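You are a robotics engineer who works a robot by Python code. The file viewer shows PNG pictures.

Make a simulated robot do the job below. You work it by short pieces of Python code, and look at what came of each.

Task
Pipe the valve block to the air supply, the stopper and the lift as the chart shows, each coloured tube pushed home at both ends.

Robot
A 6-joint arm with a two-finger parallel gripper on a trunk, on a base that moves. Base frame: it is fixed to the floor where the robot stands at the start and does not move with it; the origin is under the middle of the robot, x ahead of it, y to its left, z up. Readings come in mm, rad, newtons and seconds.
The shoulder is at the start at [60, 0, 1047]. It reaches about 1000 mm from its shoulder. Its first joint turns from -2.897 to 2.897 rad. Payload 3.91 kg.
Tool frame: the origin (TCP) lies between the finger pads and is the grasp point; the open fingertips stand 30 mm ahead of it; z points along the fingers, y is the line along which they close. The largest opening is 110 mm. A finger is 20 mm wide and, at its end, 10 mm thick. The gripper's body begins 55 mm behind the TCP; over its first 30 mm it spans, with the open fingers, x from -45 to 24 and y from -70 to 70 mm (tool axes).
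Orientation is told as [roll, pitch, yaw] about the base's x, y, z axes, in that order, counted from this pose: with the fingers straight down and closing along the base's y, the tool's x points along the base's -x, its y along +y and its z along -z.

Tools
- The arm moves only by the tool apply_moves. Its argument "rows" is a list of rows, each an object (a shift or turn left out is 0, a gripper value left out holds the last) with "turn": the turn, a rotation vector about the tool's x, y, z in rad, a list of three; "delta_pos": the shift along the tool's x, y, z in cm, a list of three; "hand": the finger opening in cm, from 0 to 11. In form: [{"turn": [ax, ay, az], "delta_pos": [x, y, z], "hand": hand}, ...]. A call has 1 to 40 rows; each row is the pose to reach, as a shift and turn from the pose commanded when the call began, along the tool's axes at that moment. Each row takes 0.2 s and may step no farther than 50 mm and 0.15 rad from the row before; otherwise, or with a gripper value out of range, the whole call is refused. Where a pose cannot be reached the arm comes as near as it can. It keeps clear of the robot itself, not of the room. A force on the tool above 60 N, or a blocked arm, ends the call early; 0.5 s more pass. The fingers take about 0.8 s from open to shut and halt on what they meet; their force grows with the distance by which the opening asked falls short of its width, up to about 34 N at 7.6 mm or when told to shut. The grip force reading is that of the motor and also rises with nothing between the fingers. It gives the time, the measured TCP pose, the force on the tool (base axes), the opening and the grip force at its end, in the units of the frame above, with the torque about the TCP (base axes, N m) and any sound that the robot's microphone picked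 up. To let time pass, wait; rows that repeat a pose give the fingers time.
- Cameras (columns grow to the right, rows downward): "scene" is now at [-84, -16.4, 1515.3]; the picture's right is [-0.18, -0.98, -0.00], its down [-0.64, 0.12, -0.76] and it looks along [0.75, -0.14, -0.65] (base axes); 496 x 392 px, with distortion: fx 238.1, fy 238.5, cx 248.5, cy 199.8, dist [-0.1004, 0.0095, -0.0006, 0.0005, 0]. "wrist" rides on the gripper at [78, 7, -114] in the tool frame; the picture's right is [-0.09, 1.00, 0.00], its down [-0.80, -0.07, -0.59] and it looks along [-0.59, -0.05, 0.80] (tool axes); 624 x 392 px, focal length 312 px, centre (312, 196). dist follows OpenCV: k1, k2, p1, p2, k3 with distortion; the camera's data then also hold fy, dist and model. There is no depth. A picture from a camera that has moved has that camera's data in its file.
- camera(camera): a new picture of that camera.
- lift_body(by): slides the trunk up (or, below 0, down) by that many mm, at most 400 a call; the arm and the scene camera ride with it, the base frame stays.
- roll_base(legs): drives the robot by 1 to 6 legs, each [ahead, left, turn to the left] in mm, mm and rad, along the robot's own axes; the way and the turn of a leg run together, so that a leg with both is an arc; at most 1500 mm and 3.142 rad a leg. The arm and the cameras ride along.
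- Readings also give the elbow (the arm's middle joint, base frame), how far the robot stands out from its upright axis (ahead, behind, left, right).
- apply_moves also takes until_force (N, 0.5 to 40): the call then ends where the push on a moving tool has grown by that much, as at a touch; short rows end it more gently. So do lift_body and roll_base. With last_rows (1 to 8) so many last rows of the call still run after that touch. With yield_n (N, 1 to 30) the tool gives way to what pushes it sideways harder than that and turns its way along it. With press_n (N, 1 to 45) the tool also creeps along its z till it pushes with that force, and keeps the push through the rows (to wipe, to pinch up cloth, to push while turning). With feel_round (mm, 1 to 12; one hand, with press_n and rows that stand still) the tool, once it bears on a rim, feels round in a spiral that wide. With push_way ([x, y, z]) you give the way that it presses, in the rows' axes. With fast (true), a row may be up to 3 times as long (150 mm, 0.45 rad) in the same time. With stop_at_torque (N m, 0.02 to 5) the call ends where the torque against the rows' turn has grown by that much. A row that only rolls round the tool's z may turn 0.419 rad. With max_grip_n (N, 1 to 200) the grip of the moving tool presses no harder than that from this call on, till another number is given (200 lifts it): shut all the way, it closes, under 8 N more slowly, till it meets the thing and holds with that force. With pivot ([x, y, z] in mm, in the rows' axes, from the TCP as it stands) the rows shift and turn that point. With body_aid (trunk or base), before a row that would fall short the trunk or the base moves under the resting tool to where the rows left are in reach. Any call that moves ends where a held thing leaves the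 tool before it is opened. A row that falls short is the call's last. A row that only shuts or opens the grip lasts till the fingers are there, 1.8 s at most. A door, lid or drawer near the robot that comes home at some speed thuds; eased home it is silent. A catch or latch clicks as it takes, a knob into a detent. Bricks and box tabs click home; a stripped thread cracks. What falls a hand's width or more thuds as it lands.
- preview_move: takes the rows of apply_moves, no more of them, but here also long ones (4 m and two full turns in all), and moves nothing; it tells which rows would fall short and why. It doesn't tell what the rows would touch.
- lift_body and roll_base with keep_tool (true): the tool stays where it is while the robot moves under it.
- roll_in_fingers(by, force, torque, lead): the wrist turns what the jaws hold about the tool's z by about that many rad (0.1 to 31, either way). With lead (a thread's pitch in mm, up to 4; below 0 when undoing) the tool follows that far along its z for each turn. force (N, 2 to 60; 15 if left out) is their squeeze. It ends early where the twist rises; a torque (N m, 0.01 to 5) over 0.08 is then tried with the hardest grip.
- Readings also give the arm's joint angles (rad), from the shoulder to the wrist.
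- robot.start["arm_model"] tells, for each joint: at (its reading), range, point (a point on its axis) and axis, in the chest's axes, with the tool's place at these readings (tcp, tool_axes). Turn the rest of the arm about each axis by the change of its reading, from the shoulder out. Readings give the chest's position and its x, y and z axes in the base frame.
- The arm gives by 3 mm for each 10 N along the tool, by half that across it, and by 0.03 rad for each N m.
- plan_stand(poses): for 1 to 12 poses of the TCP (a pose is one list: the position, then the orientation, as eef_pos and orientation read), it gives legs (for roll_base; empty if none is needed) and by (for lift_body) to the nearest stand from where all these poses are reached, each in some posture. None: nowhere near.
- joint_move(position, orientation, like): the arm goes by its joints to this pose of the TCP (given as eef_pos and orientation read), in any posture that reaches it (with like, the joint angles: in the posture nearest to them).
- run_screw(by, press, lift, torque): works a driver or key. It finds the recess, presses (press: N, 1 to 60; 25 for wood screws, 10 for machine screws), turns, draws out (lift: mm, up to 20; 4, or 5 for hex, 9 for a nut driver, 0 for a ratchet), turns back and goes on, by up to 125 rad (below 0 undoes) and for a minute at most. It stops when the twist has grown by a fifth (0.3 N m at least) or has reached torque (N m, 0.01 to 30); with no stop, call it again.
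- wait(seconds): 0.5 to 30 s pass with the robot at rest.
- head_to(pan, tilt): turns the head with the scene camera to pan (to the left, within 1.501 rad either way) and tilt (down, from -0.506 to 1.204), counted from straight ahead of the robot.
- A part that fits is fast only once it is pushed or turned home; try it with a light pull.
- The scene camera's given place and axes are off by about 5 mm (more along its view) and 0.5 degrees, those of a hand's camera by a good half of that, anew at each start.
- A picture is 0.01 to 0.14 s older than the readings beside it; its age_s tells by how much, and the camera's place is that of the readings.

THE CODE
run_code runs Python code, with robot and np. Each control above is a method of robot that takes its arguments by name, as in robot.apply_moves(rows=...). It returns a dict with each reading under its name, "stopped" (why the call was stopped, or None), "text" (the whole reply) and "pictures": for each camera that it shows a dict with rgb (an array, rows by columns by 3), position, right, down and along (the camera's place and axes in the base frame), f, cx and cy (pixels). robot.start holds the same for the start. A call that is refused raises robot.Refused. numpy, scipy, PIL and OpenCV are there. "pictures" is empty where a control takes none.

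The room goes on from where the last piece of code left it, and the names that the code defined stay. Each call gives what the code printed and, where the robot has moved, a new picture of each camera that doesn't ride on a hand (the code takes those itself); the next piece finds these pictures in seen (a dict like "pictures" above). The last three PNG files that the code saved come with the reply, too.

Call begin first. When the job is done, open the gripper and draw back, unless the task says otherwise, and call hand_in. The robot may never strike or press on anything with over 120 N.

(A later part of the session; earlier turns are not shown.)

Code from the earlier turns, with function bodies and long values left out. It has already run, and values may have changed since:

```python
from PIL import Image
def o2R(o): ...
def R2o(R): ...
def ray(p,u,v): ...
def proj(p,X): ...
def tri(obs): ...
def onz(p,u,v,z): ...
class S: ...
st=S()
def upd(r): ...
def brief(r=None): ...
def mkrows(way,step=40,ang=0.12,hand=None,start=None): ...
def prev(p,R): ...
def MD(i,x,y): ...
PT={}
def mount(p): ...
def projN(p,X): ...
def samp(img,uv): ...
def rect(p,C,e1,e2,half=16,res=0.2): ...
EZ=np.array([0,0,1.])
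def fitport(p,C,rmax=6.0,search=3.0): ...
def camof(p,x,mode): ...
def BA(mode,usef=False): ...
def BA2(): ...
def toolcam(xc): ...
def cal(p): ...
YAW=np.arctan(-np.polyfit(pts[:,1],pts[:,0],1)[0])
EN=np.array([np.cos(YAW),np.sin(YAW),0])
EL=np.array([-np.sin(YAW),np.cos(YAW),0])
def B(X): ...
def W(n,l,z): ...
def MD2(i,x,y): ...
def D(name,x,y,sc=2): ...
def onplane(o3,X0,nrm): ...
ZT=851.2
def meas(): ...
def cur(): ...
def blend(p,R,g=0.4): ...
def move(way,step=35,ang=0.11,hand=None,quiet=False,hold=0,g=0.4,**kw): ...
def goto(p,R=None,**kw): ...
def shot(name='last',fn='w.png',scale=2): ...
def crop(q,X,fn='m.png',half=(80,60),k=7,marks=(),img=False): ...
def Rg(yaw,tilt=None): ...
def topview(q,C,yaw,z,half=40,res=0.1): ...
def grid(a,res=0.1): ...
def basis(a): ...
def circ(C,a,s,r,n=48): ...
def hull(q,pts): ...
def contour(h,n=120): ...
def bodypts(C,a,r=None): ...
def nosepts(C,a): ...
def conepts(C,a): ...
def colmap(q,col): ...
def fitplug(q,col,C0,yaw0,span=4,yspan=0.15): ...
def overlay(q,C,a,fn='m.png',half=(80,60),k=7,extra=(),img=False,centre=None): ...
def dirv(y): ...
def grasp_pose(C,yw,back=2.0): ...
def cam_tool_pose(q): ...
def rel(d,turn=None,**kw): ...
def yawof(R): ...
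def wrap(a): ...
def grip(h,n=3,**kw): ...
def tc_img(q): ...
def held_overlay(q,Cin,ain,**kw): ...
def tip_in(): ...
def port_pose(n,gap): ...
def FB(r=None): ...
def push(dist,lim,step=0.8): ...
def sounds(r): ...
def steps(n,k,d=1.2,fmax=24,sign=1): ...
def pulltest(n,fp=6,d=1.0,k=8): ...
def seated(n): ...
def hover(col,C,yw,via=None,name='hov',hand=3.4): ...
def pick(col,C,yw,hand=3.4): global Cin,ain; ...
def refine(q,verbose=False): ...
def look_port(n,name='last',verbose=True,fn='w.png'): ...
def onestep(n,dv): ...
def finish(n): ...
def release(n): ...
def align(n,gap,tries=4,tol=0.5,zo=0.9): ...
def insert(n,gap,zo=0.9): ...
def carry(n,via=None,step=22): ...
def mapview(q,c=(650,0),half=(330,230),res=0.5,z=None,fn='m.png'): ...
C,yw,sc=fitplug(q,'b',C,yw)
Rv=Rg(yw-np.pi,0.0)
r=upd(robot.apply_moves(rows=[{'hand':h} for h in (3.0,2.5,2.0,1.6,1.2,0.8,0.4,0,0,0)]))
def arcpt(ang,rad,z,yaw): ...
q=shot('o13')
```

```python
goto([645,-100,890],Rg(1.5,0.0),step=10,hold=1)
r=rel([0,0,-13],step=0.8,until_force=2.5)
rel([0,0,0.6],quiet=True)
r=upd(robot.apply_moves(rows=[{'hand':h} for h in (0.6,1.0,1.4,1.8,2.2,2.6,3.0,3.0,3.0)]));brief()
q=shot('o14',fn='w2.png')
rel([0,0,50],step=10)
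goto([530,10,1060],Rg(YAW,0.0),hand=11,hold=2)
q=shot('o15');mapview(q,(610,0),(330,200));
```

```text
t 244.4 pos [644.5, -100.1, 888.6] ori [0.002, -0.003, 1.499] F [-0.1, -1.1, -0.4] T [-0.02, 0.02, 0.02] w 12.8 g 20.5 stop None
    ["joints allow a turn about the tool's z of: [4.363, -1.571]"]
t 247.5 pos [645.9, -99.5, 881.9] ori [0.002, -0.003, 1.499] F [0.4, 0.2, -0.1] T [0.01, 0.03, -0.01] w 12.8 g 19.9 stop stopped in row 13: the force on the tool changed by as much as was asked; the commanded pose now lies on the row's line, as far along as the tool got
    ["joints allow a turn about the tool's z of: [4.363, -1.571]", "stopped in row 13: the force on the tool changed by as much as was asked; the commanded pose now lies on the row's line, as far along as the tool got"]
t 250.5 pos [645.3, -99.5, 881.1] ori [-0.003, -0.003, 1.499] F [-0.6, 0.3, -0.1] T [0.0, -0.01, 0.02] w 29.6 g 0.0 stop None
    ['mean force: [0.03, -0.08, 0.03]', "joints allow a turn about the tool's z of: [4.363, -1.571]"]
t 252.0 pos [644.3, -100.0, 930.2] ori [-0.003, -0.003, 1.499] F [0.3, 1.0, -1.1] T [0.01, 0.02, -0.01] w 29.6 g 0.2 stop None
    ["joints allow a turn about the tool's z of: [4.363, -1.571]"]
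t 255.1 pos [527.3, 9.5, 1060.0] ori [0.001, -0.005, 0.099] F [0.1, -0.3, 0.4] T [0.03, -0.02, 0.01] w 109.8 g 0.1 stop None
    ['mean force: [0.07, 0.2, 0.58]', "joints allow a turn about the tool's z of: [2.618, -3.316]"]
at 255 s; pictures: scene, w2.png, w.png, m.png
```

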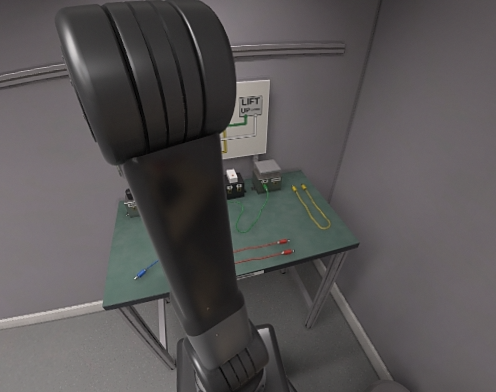

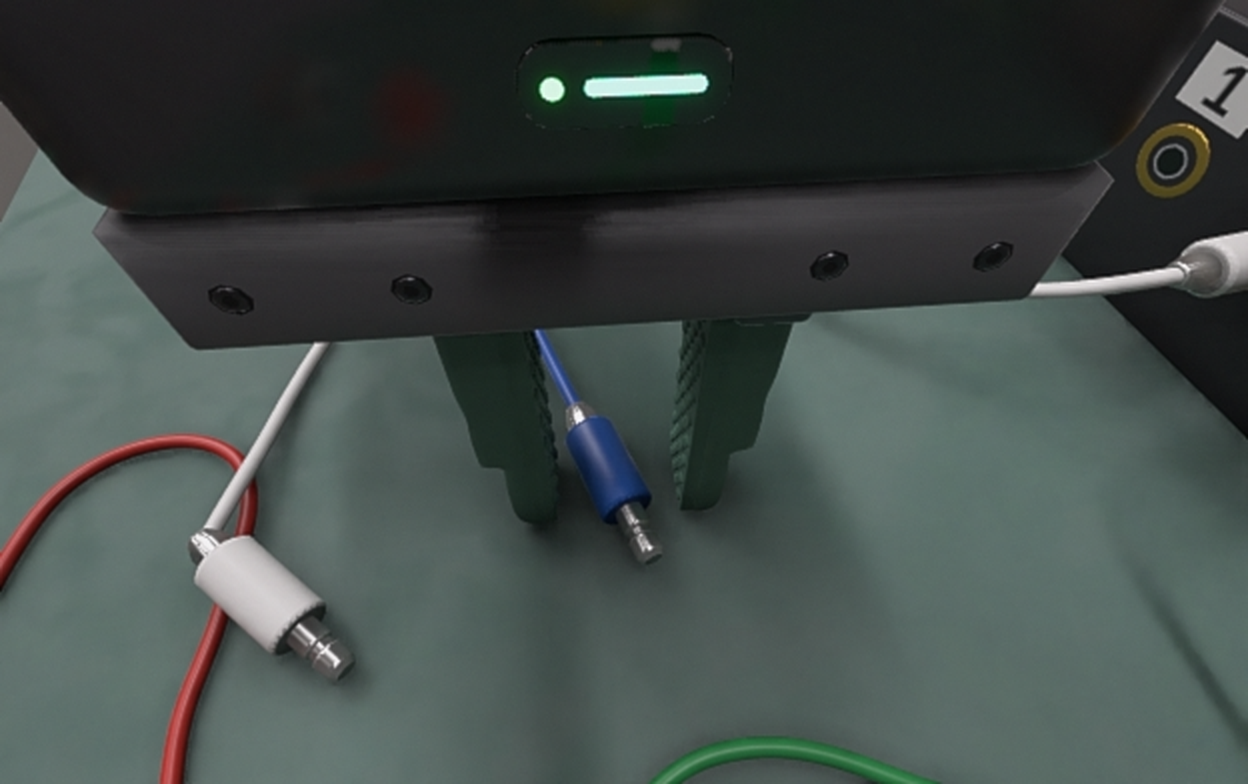

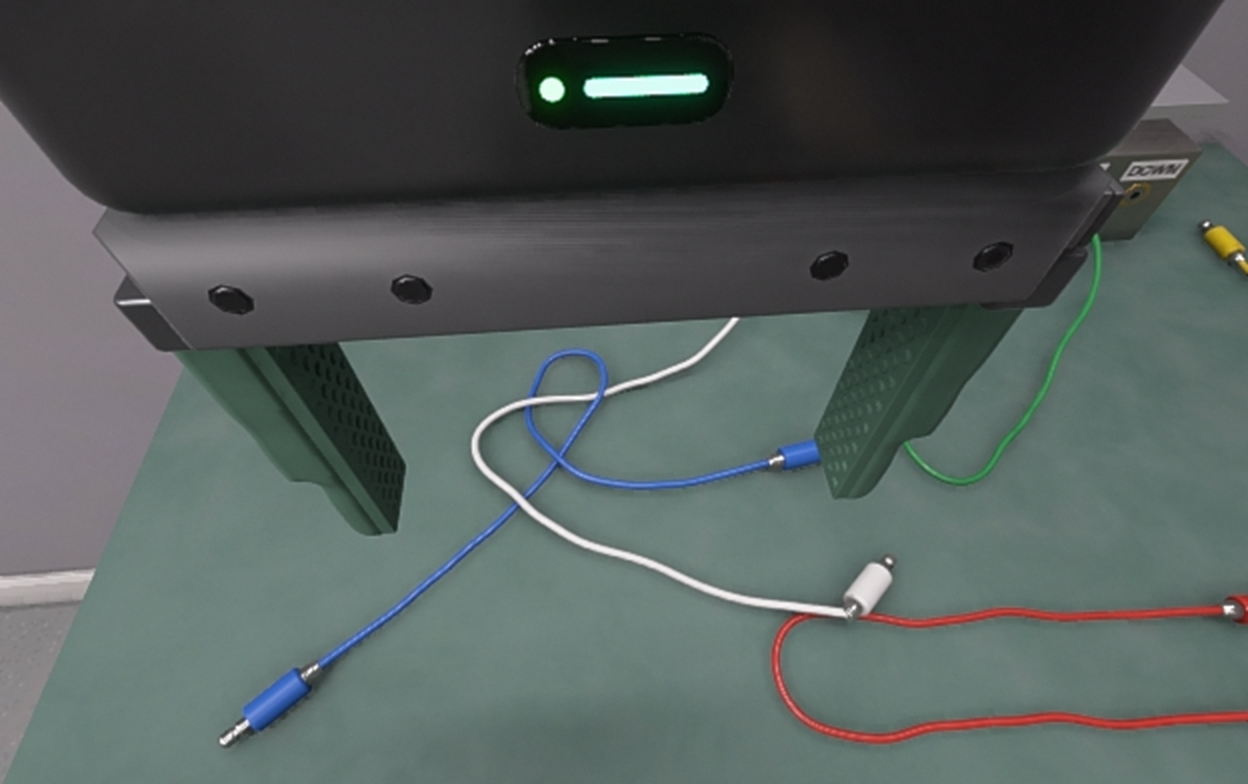

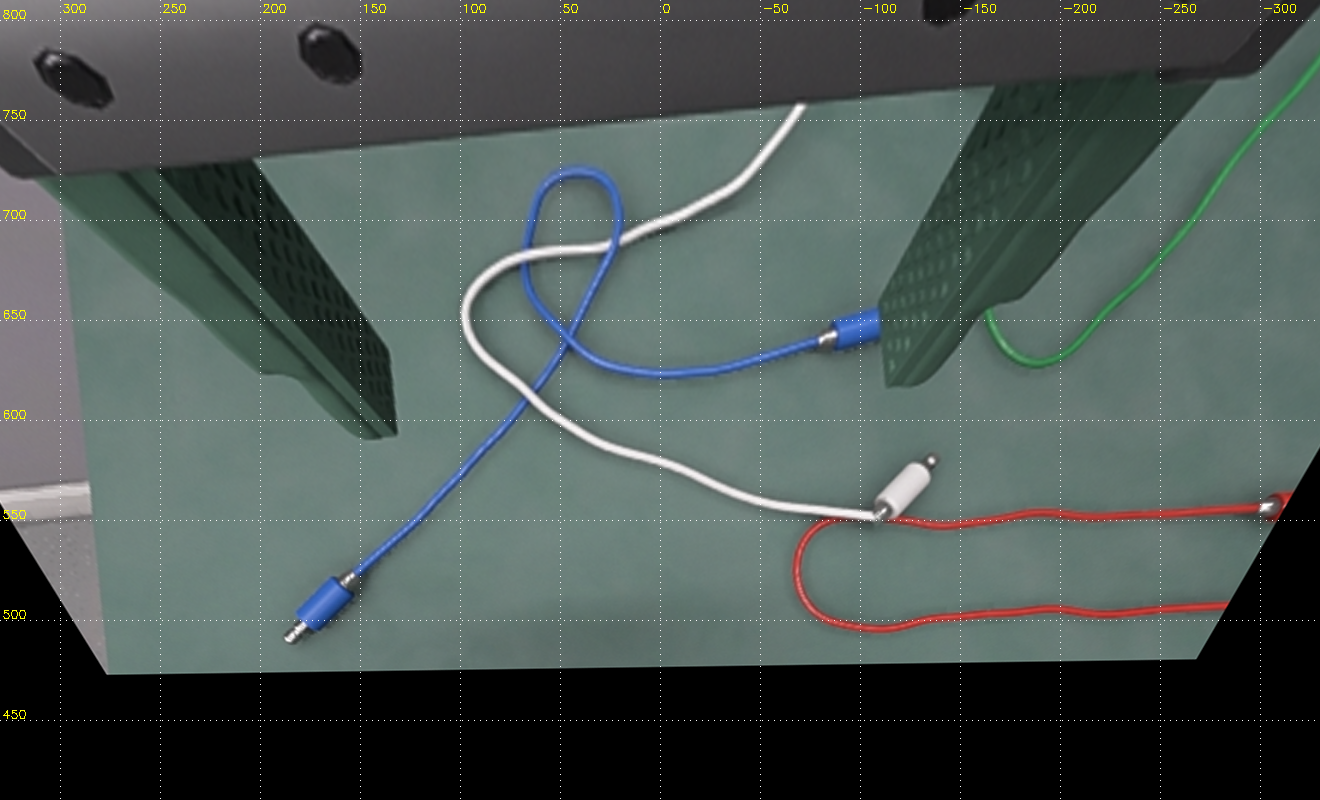

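```python
goto([560,-118,925],Rg(-0.75,0.0),hand=3.0,hold=2)
q=shot('w2a',fn='w2.png');C0=np.array([564,-122,858.2]);C,yw,sc=fitplug(q,'w',C0,-0.75);print(C,yw,sc)
mapview(q,(565,-120),(60,50),res=0.125,z=ZT+2,fn='m2.png');
Rv=Rg(yw,0.0);pp=C+2*dirv(yw)
goto([pp[0],pp[1],892],Rv,hold=2,step=12)
q=shot('w2b');C,yw,sc=fitplug(q,'w',C,yw);T,R=cam_tool_pose(q);print(C,yw,sc,R.T@(C-T))
overlay(q,C,dirv(yw))
```

```text
t 257.3 pos [560.1, -118.7, 925.2] ori [0.003, 0.004, -0.745] F [-1.1, 1.0, 0.4] T [0.03, -0.05, 0.0] w 29.9 g 0.1 stop None
    ['mean force: [0.17, -0.17, -0.2]', "joints allow a turn about the tool's z of: [2.094, -3.84]"]
[ 561.355 -118.065  858.2  ] -0.7584157348684262 0.3479311014177527
t 258.4 pos [562.4, -119.6, 891.2] ori [0.005, -0.002, -0.762] F [0.2, 0.3, 0.1] T [-0.01, 0.03, -0.02] w 29.9 g 0.0 stop None
    ['mean force: [0.33, 0.07, -0.35]', "joints allow a turn about the tool's z of: [2.094, -3.84]"]
[ 562.742 -117.66   858.2  ] -0.7660864251161559 0.2520171906581775 [ 1.369 -0.054 32.561]
at 258 s; pictures: scene, m2.png, w.png, m.png
```

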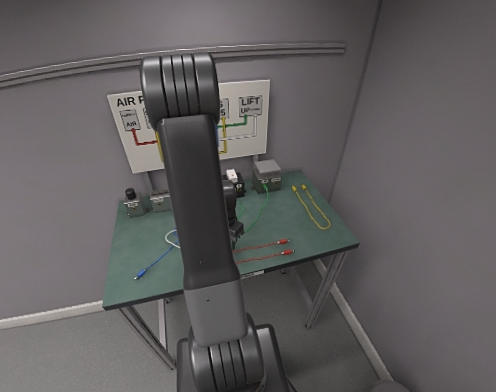

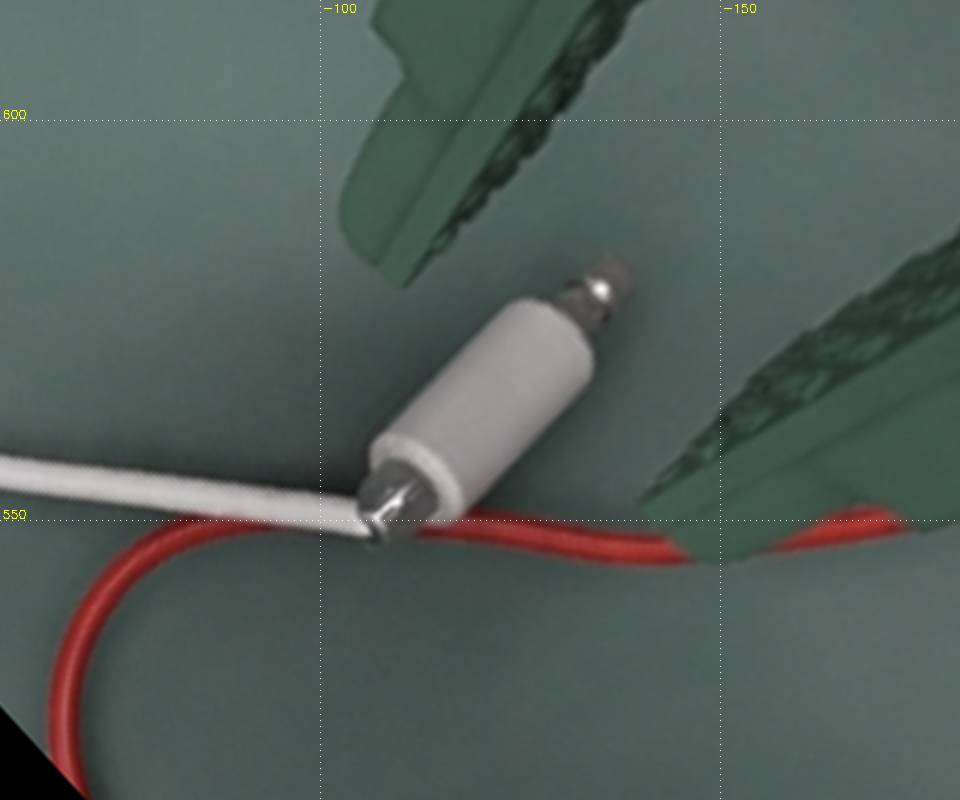

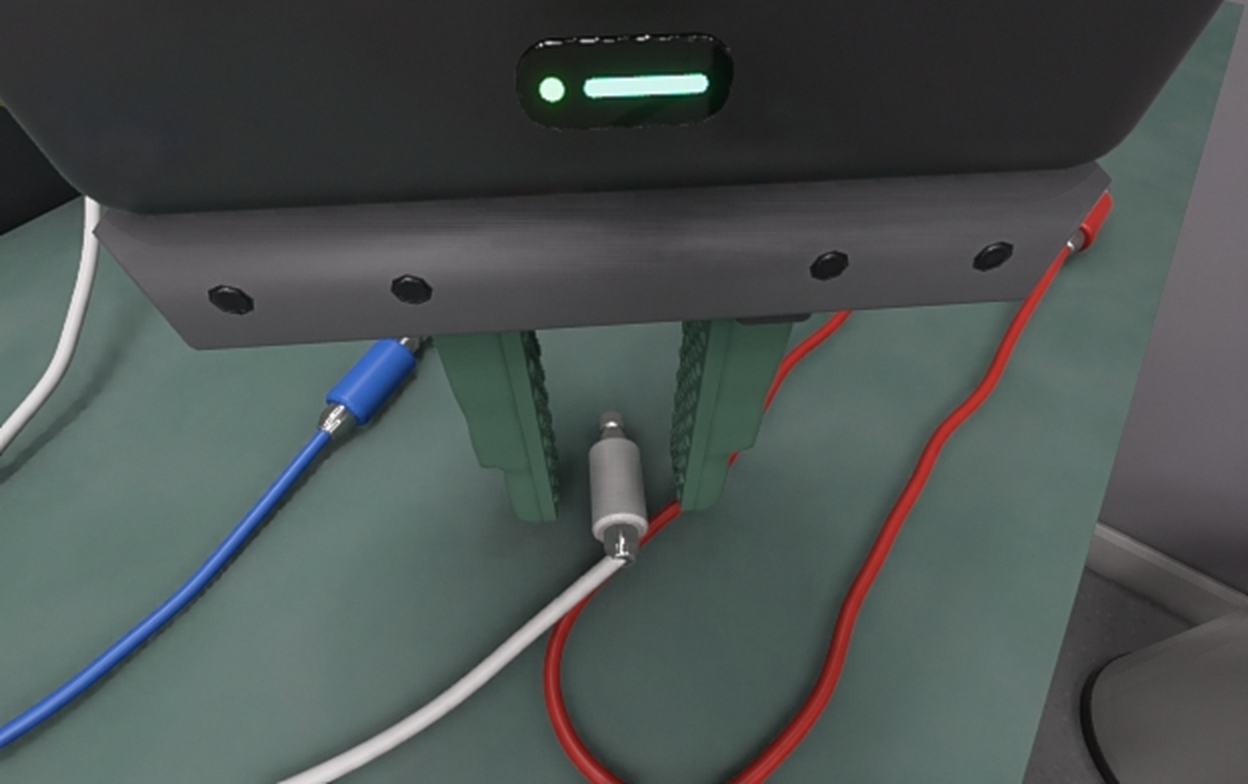

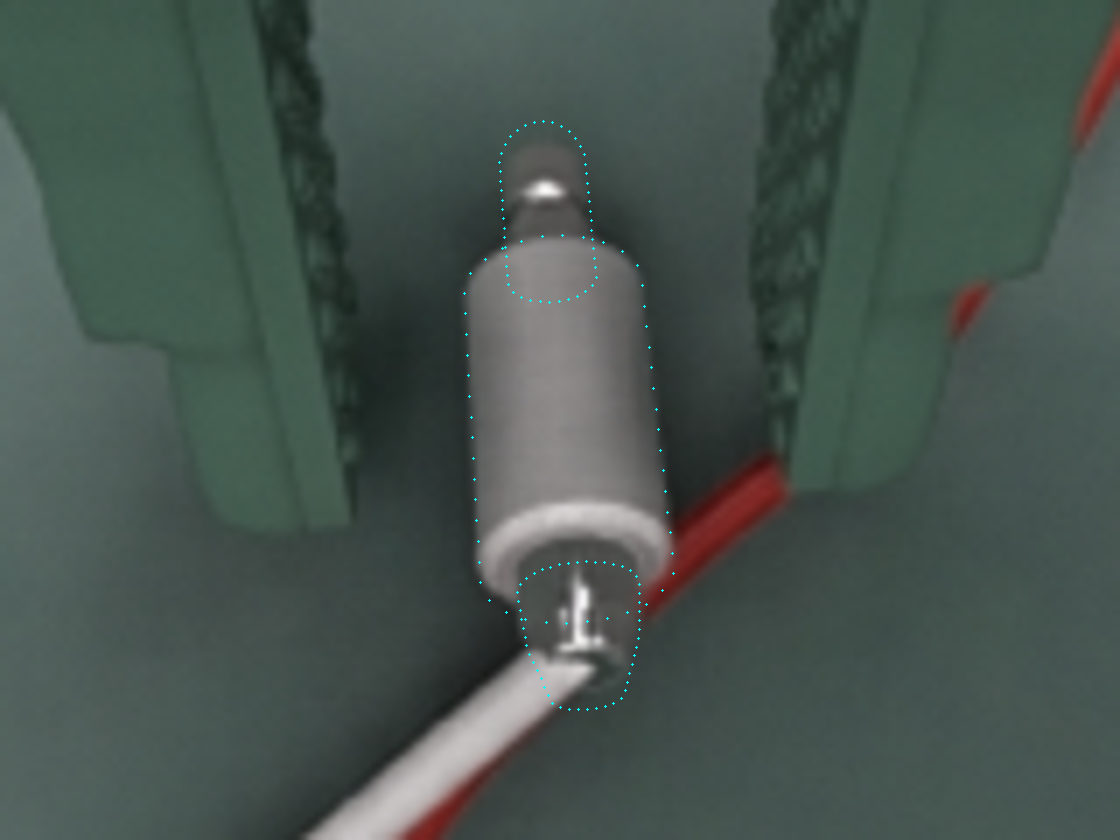

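```python
goto([pp[0]+1,pp[1],885.6],Rv,hold=2,step=2,until_force=3)
r=upd(robot.apply_moves(rows=[{'hand':h} for h in (2.6,2.2,1.8,1.4,1.05,1.05,1.05,1.05)]));brief()
q=shot('w2c',fn='w2.png')
pc,Rc=cur()
move([(pc+[3,0,5],None),(pc+[32,-14,4],Rg(-1.0,0.0)),(pc+[32,-14,-1],None)],step=4,ang=0.05,hold=1,g=0,until_force=3)
r=upd(robot.apply_moves(rows=[{'hand':h} for h in (1.4,1.8,2.2,2.6,3.0,3.0,3.0)]));brief()
rel([0,0,40],step=8,hold=3)
q=shot('w2d');mapview(q,(590,-120),(70,60),res=0.125,z=ZT+2);
```

```text
t 259.8 pos [564.0, -119.3, 885.3] ori [0.003, -0.002, -0.762] F [-1.3, -0.6, 0.0] T [-0.02, -0.02, 0.0] w 29.9 g 0.0 stop None
    ['mean force: [0.26, -0.22, 0.56]', "joints allow a turn about the tool's z of: [2.094, -3.84]"]
t 261.8 pos [564.1, -119.4, 885.7] ori [0.001, 0.0, -0.755] F [0.3, 0.1, 1.4] T [-0.04, -0.05, 0.02] w 12.9 g 8.8 stop None
    ['mean force: [0.09, -0.24, 0.68]', "joints allow a turn about the tool's z of: [2.094, -3.84]"]
t 265.2 pos [595.2, -133.9, 885.7] ori [-0.002, 0.004, -0.993] F [-0.3, -0.6, 0.0] T [0.03, 0.01, 0.02] w 12.9 g 8.9 stop stopped in row 14: the force on the tool changed by as much as was asked; the commanded pose now lies on the row's line, as far along as the tool got
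    ["joints allow a turn about the tool's z of: [1.92, -4.014]", "stopped in row 14: the force on the tool changed by as much as was asked; the commanded pose now lies on the row's line, as far along as the tool got"]
t 267.6 pos [595.0, -133.7, 885.5] ori [-0.006, 0.004, -0.993] F [-0.3, 0.5, -0.1] T [-0.01, 0.03, -0.02] w 29.9 g 0.1 stop None
    ['mean force: [-0.03, 0.05, 0.16]', "joints allow a turn about the tool's z of: [1.92, -4.014]"]
t 269.2 pos [594.8, -133.0, 926.3] ori [-0.006, 0.004, -0.993] F [-0.7, 0.4, -0.8] T [0.0, -0.03, 0.01] w 29.9 g 0.0 stop None
    ['mean force: [-0.04, 0.28, 0.08]', "joints allow a turn about the tool's z of: [1.92, -4.014]"]
at 269 s; pictures: scene, w2.png, w.png, m.png
```

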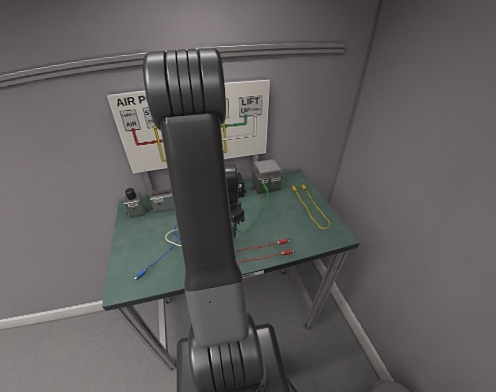

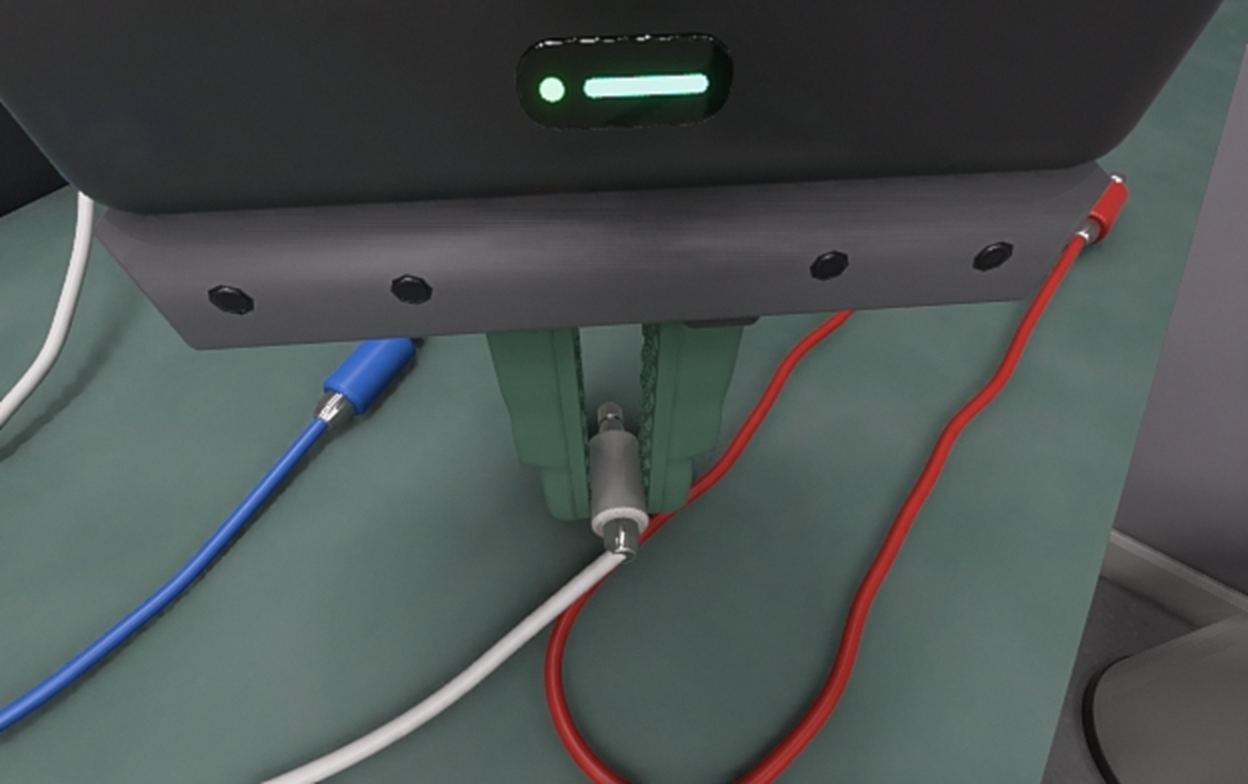

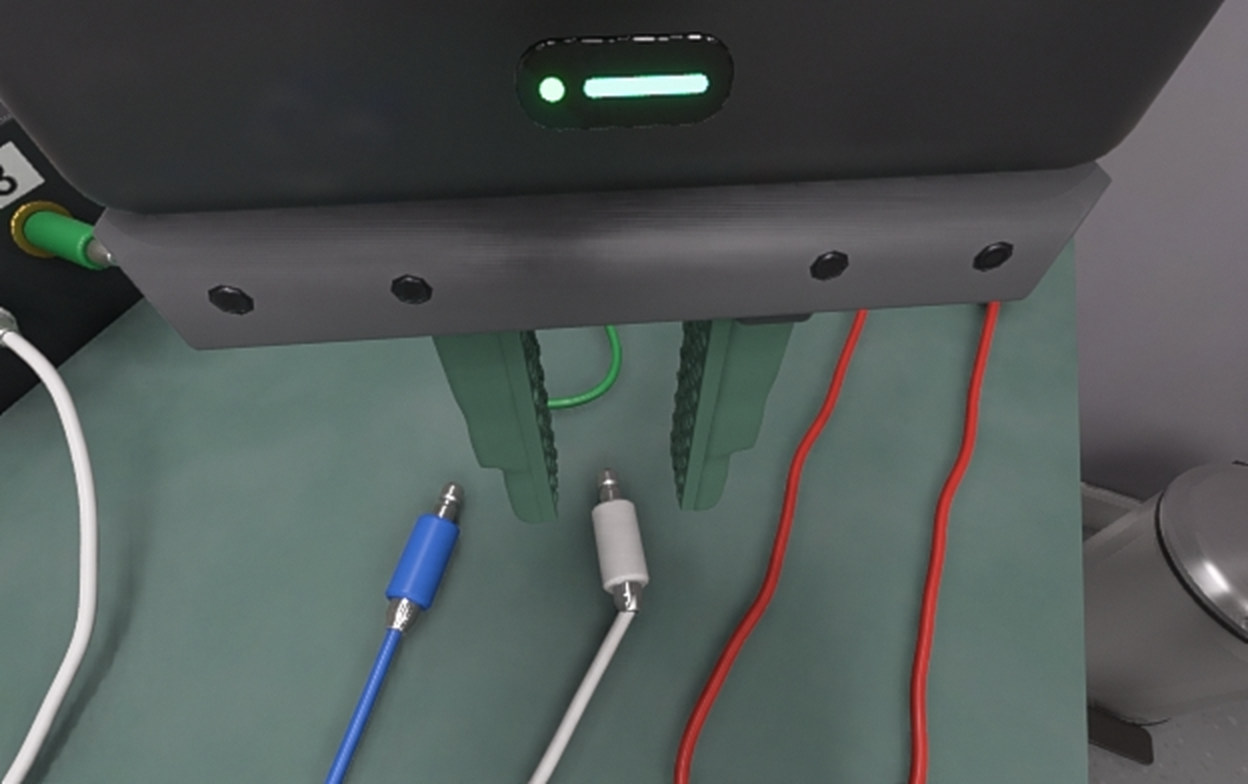

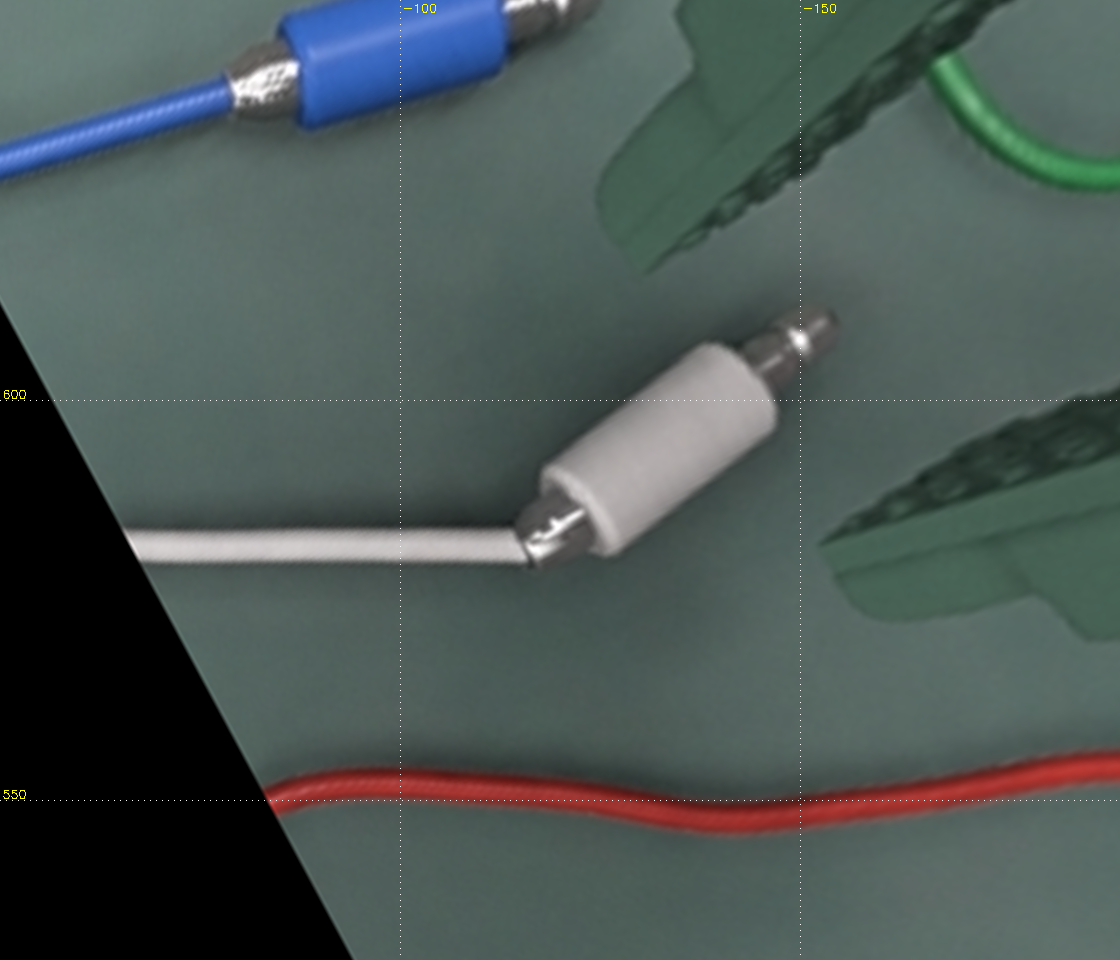

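```python
C,yw,sc=fitplug(q,'w',[592,-131,858.2],-0.95);print(C,yw,sc)
C,yw=hover('w',C,yw)
pick('w',C,yw)
Image.open('m.png').save('m2.png')
move([([600,-135,960],None),([660,-170,1050],Rg(-0.9)),([720,-220,1060],Rg(-0.8))],step=15,hold=2)
q=shot('w2e')
```

```text
[ 592.424 -129.74   858.2  ] -0.9051954316628174 0.3526216262258349
hover fit [ 592.925 -130.178  858.2  ] -0.908 0.341 [-0.129, 0.597, 0.0, 1.95, -0.351, 0.517, 1.335]
t 274.1 pos [588.8, -125.2, 882.3] ori [0.001, -0.199, -0.905] F [1.1, -0.2, 2.3] T [-0.02, 0.02, 0.04] w 33.8 g 0.2 stop stopped in row 11: the force on the tool changed by as much as was asked; the commanded pose now lies on the row's line, as far along as the tool got
    ["joints allow a turn about the tool's z of: [1.571, -4.363]", "stopped in row 11: the force on the tool changed by as much as was asked; the commanded pose now lies on the row's line, as far along as the tool got"]
  in tool [-0.813 -0.706 24.545] yaw -0.904 -0.907 Tz 882.1 883.3
  in tool [-1.461 -0.222 24.968] yaw -0.904 -0.906 Tz 882.4 883.1
t 278.0 pos [587.0, -123.7, 882.7] ori [0.003, -0.203, -0.908] F [0.6, -1.1, 1.6] T [-0.02, -0.05, 0.02] w 12.5 g 20.5 stop None
    ['mean force: [0.28, -0.08, 0.41]', "joints allow a turn about the tool's z of: [1.571, -4.363]"]
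t 279.3 pos [588.5, -124.0, 907.8] ori [0.003, -0.201, -0.908] F [0.5, -0.4, 0.2] T [0.03, -0.02, 0.0] w 12.5 g 21.6 stop None
    ['mean force: [-0.49, 0.1, -0.18]', "joints allow a turn about the tool's z of: [1.571, -4.363]"]
Cin [-2.272  0.    26.4  ]
t 283.5 pos [719.0, -220.5, 1059.4] ori [-0.001, -0.202, -0.805] F [-0.4, 0.8, 0.5] T [-0.04, 0.01, 0.02] w 12.5 g 20.5 stop None
    ['mean force: [0.16, 0.17, 0.15]', "joints allow a turn about the tool's z of: [2.094, -3.665]"]
at 283 s; pictures: scene, m.png, m2.png, w.png
```

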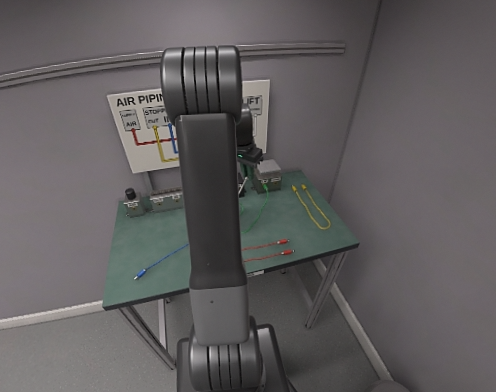

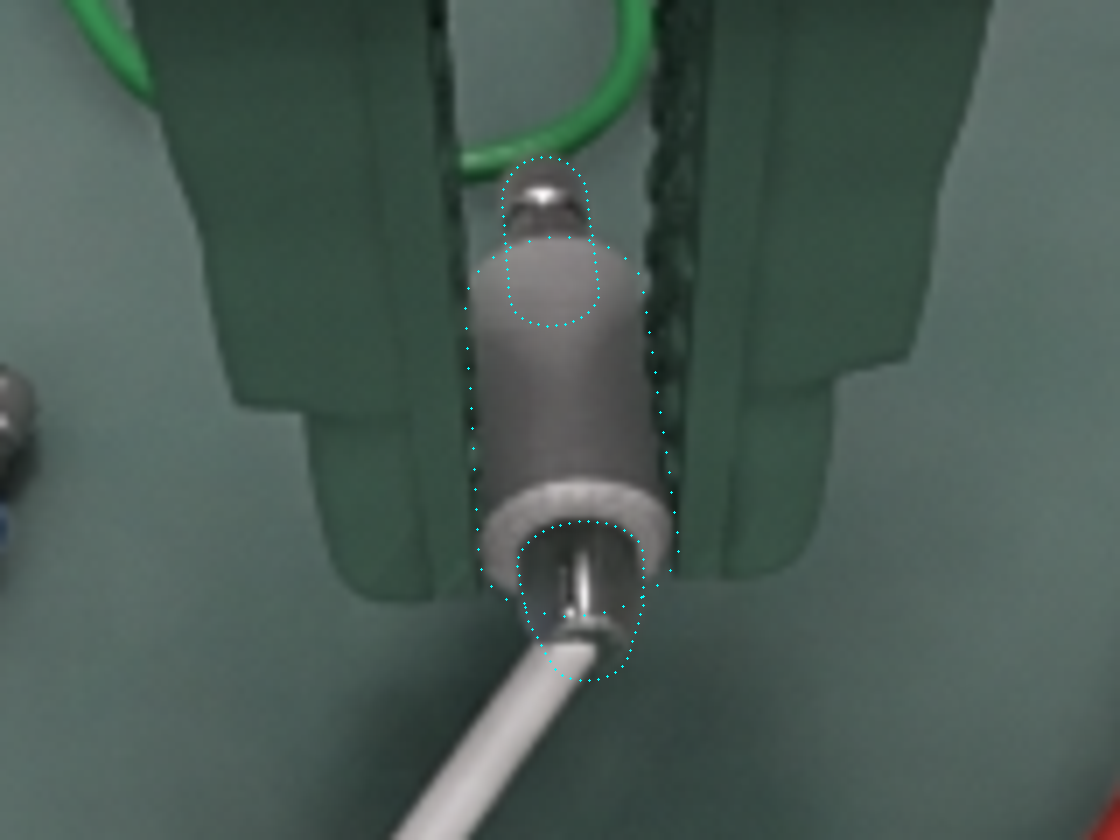

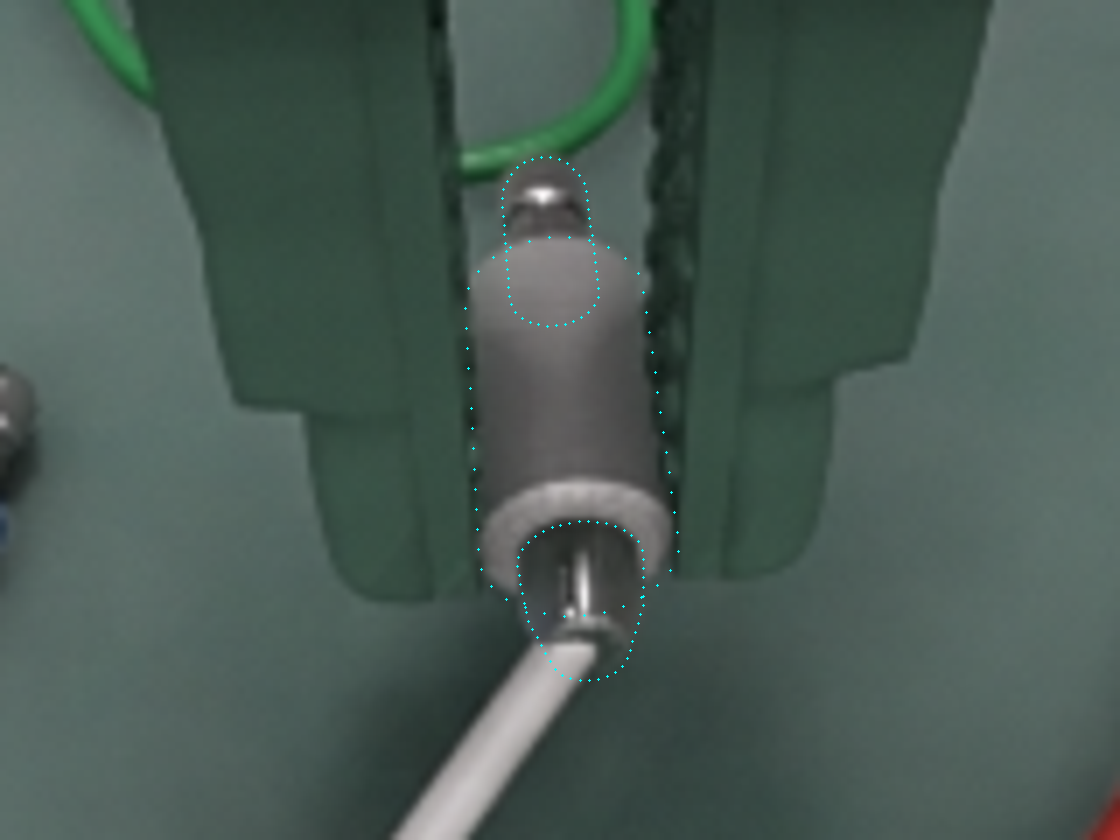

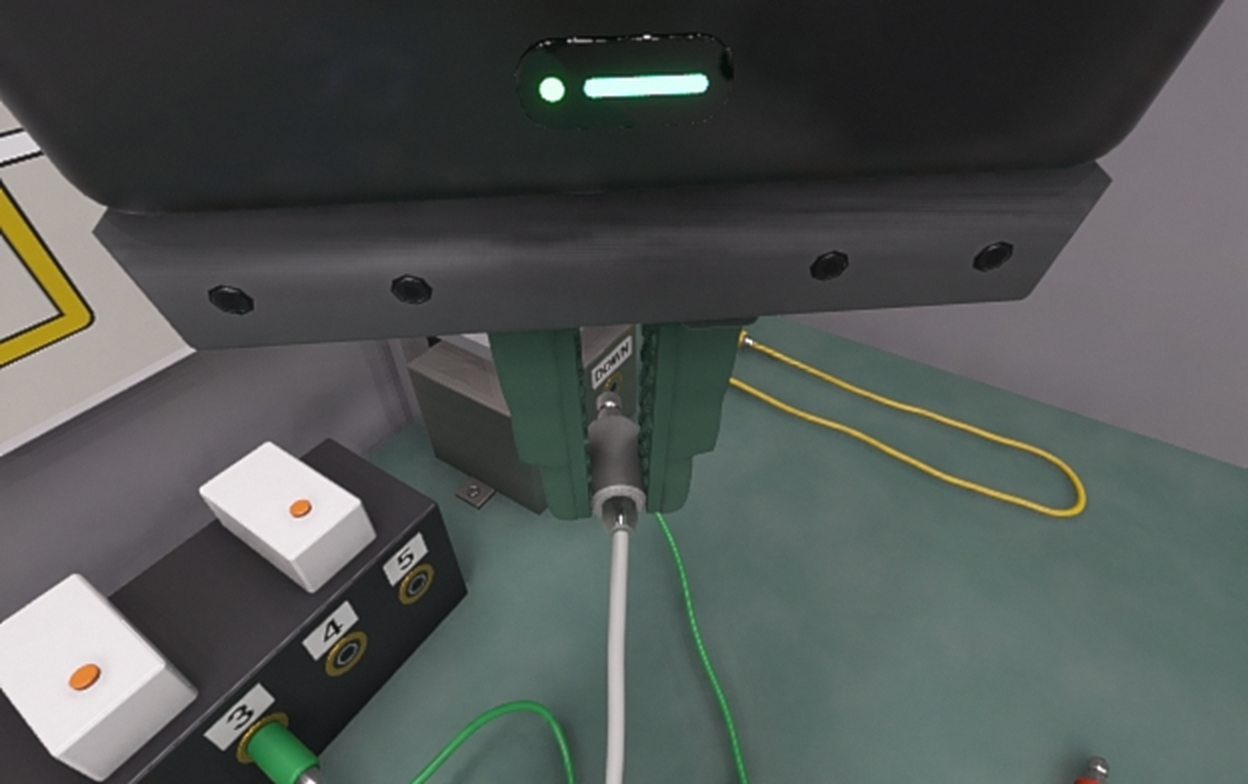

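```python
r=grip(0,4,max_grip_n=200)
r=move([([735,-300,1030],Rg(-0.5))],step=15,hold=2)
p1,R1=port_pose('DOWN',60)
r=move([(p1+[0,0,45],R1)],step=12,hold=2,until_force=4)
q=shot('w2f',fn='w2.png')
if not r['stopped']:
    p2,_=port_pose('DOWN',18)
    r=move([(p1+[0,0,8]+15*EN,R1),(p2,R1)],step=10,hold=2,until_force=4)
    q,tip,e=align('DOWN',8)
```

```text
t 284.3 pos [719.2, -220.4, 1059.2] ori [-0.003, -0.202, -0.805] F [1.0, 0.2, -0.4] T [0.02, 0.0, 0.01] w 12.5 g 21.2 stop None
    ['mean force: [-0.17, -0.05, -0.17]', "joints allow a turn about the tool's z of: [2.094, -3.665]"]
t 286.1 pos [734.0, -302.1, 1030.6] ori [-0.003, -0.201, -0.509] F [0.6, -0.4, -0.5] T [0.04, -0.01, -0.01] w 12.5 g 20.7 stop None
    ['mean force: [0.07, 0.1, 0.0]', "joints allow a turn about the tool's z of: [2.618, -3.142]"]
t 291.7 pos [757.0, -376.7, 962.6] ori [-0.001, -0.203, 0.104] F [0.2, 0.2, 0.4] T [-0.02, -0.02, 0.02] w 12.5 g 21.1 stop None
    ['mean force: [0.09, 0.11, -0.06]', "joints allow a turn about the tool's z of: [3.491, -2.443]"]
t 295.6 pos [797.8, -374.3, 919.6] ori [-0.001, -0.203, 0.104] F [-0.2, 0.4, 0.2] T [-0.04, -0.02, -0.03] w 12.5 g 21.3 stop None
    ['mean force: [0.13, -0.07, 0.03]', "joints allow a turn about the tool's z of: [3.491, -2.443]"]
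tip-port (n,l,z) [-18.245   0.257   0.457] yaw err 0.0021 pitch 0.0031 ['5', 'DOWN']
tip-port (n,l,z) [-6.675 -0.61  -0.829] yaw err 0.002 pitch 0.0033 ['DOWN']
tip-port (n,l,z) [-7.059  0.629  1.162] yaw err 0.0019 pitch 0.0034 ['5']
tip-port (n,l,z) [-7.122  0.562  1.151] yaw err 0.0017 pitch 0.0035 ['5']
at 298 s; pictures: scene, w2.png, w.png, m.png
```

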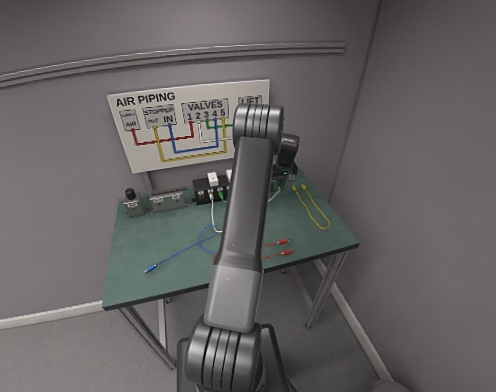

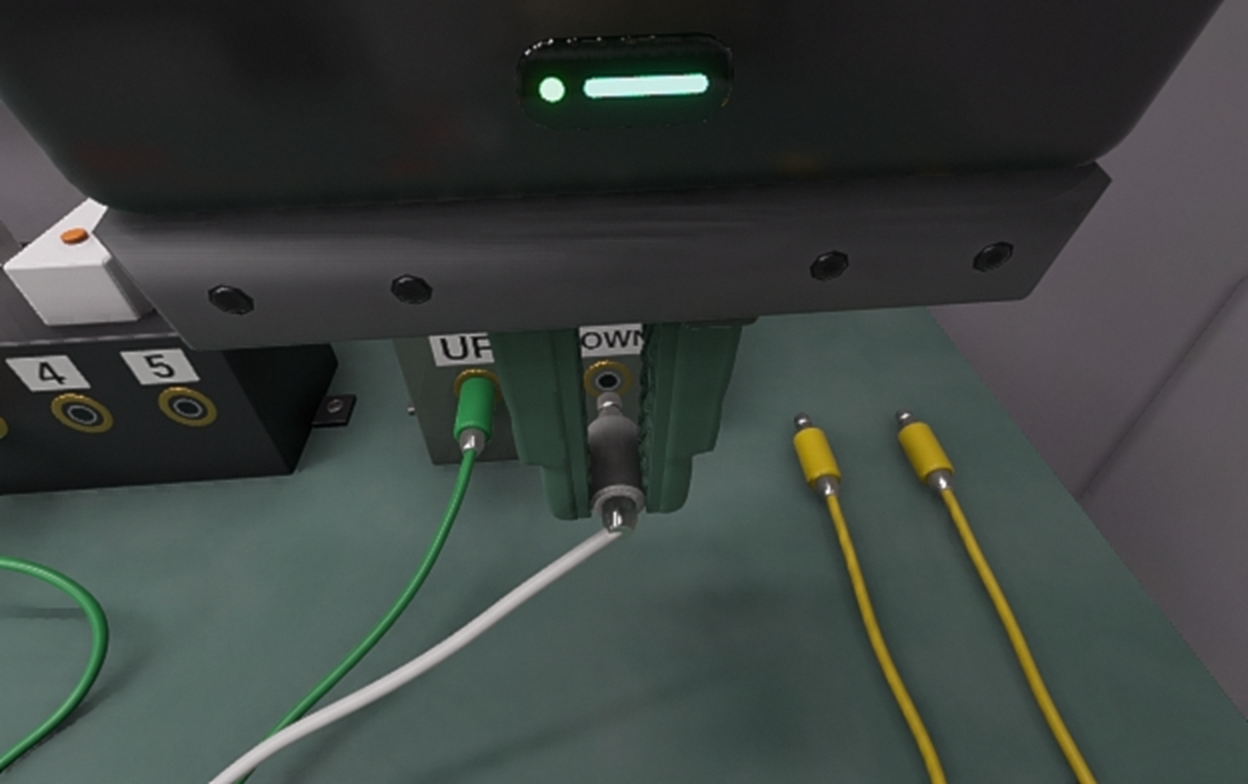

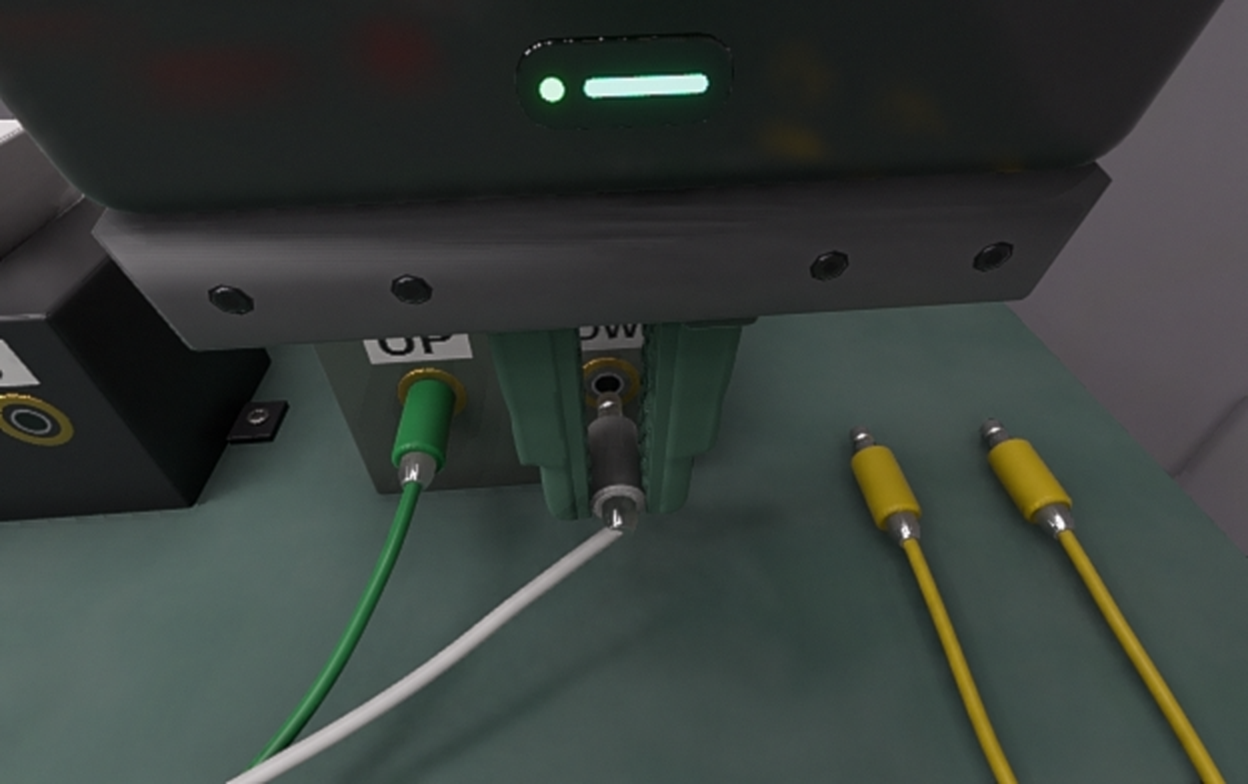

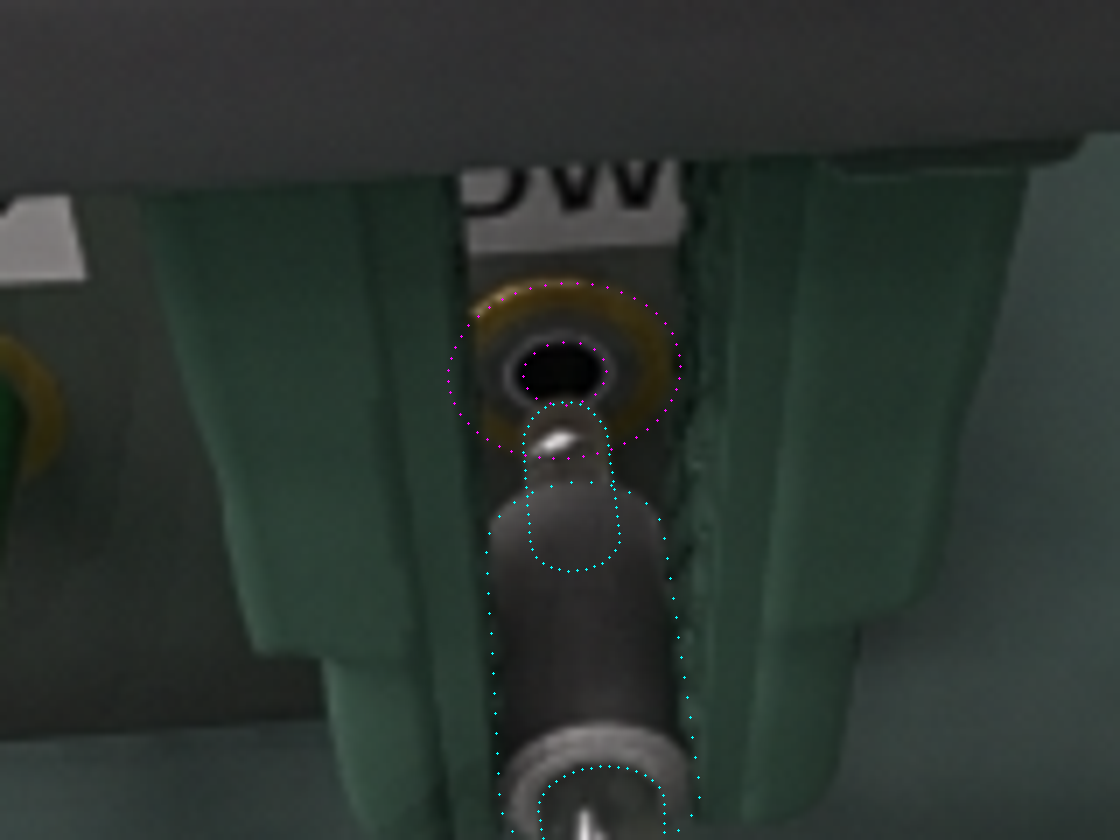

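```python
def onestep(n,dv):
    p,R=cur();r=upd(robot.apply_moves(rows=mkrows([(p+dv,R)],2.5)+mkrows([(p+dv,R)],99)*3,**({'until_force':35})));st.cmd=(p+dv,R)
    q=refine(shot(fn=None));T,Rr=cam_tool_pose(q);e=B(T+Rr@tip_in())-B(PT[n]);F=FB();st.used=q['used']
    print(' ',np.round(e,2),'F',np.round(F,1),len(q['used']),r['grip_force'],sounds(r))
    return e,F,r
def insert(n,gap,zo=0.9,fmax=18):
    snap=False
    e,F,r=onestep(n,(gap-3)*EN)
    for i in range(24):
        lat=np.zeros(3)
        if e[0]<-1:
            if len(st.used)>=2: lat=-0.4*(e[1]*EL+(e[2]-zo)*EZ)
        else:
            if abs(F[1])>1.5: lat+=np.clip(0.2*F[1],-.8,.8)*EL
            if abs(F[2])>1.5: lat+=np.clip(0.2*F[2],-.8,.8)*EZ
        e,F,r=onestep(n,(1.3 if e[0]<2 else 2.0)*EN+lat)
        snap|='snap' in r['text']
        if r['stopped'] or (F[0]<-9 and e[0]<3) or np.hypot(F[1],F[2])>10 or e[0]>15.5: print('ABORT');return False
        if F[0]<-fmax: break
    print('snap',snap,'depth',e[0])
    return snap and e[0]>10.8
ok=insert('DOWN',-e[0])
if ok: ok=finish('DOWN')
if ok:
    release('DOWN')
    goto([590,-70,1080],Rg(YAW,0.0),hand=11,hold=2)
    q=shot('o16',fn='w2.png')
else: shot()
```

```text
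[-3.82 -0.38  2.04] F [-0.3  0.1 -0.1] 0 20.8 []
  [-2.37  1.02  1.05] F [-0.3  0.3 -0.2] 0 21.0 []
  [0.07 0.57 2.01] F [-0.5 -0.2 -0.6] 0 21.1 []
  [0.69 1.25 1.34] F [-0.8  0.5 -0.3] 0 21.3 []
  [1.44 1.19 1.61] F [-1.6  0.7  1.5] 0 20.9 []
  [2.62 0.14 1.27] F [-2.8  0.   1. ] 0 21.2 []
  [4.52 1.37 1.84] F [-3.3  0.5  0.5] 0 21.1 []
  [5.05 0.09 1.97] F [-4.8  1.   0.8] 0 20.7 []
  [6.4  1.05 3.  ] F [-7.3  2.   1.8] 0 20.5 []
  [7.2  0.97 3.57] F [-10.    1.    1.7] 0 21.4 []
  [7.67 0.71 2.31] F [-12.2   1.7   0.2] 0 20.7 []
  [12.92  1.37  2.18] F [-8.9  0.6  0.6] 0 21.0 ['heard: snap']
  [13.3   1.34  2.16] F [-11.4   1.1   2. ] 0 20.8 []
  [12.26  0.49  1.86] F [-16.7   1.3   2.1] 0 20.2 []
  [12.13  1.39  0.78] F [-21.2   0.5  -0.2] 0 20.7 []
snap True depth 12.126631766608796
  [13.32 -0.08  1.77] F [-9.1 -0.8  0.1] 0 20.6 []
  [11.82  0.99  1.92] F [-3.2 -1.1 -0.3] 0 20.8 []
  [12.03  0.68  1.82] F [ 2.3 -1.5 -2.1] 0 20.8 []
  [12.53  0.52  1.56] F [ 4.8 -2.4 -2.9] 0 21.1 []
  [12.25  0.64  2.3 ] F [ 7.4 -3.2 -3.2] 0 21.2 []
pull 7.371822493003534 gave 1.0702128920323979 ok False
  [12.76  2.01  2.73] F [ 3.6 -1.9 -4.7] 0 21.2 []
  [12.31  1.54  0.55] F [ 0.5 -2.9 -4.2] 0 20.9 []
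  [12.26  1.51  0.6 ] F [-3.5 -2.1 -1.8] 0 20.5 []
at 322 s; pictures: scene, w.png
```

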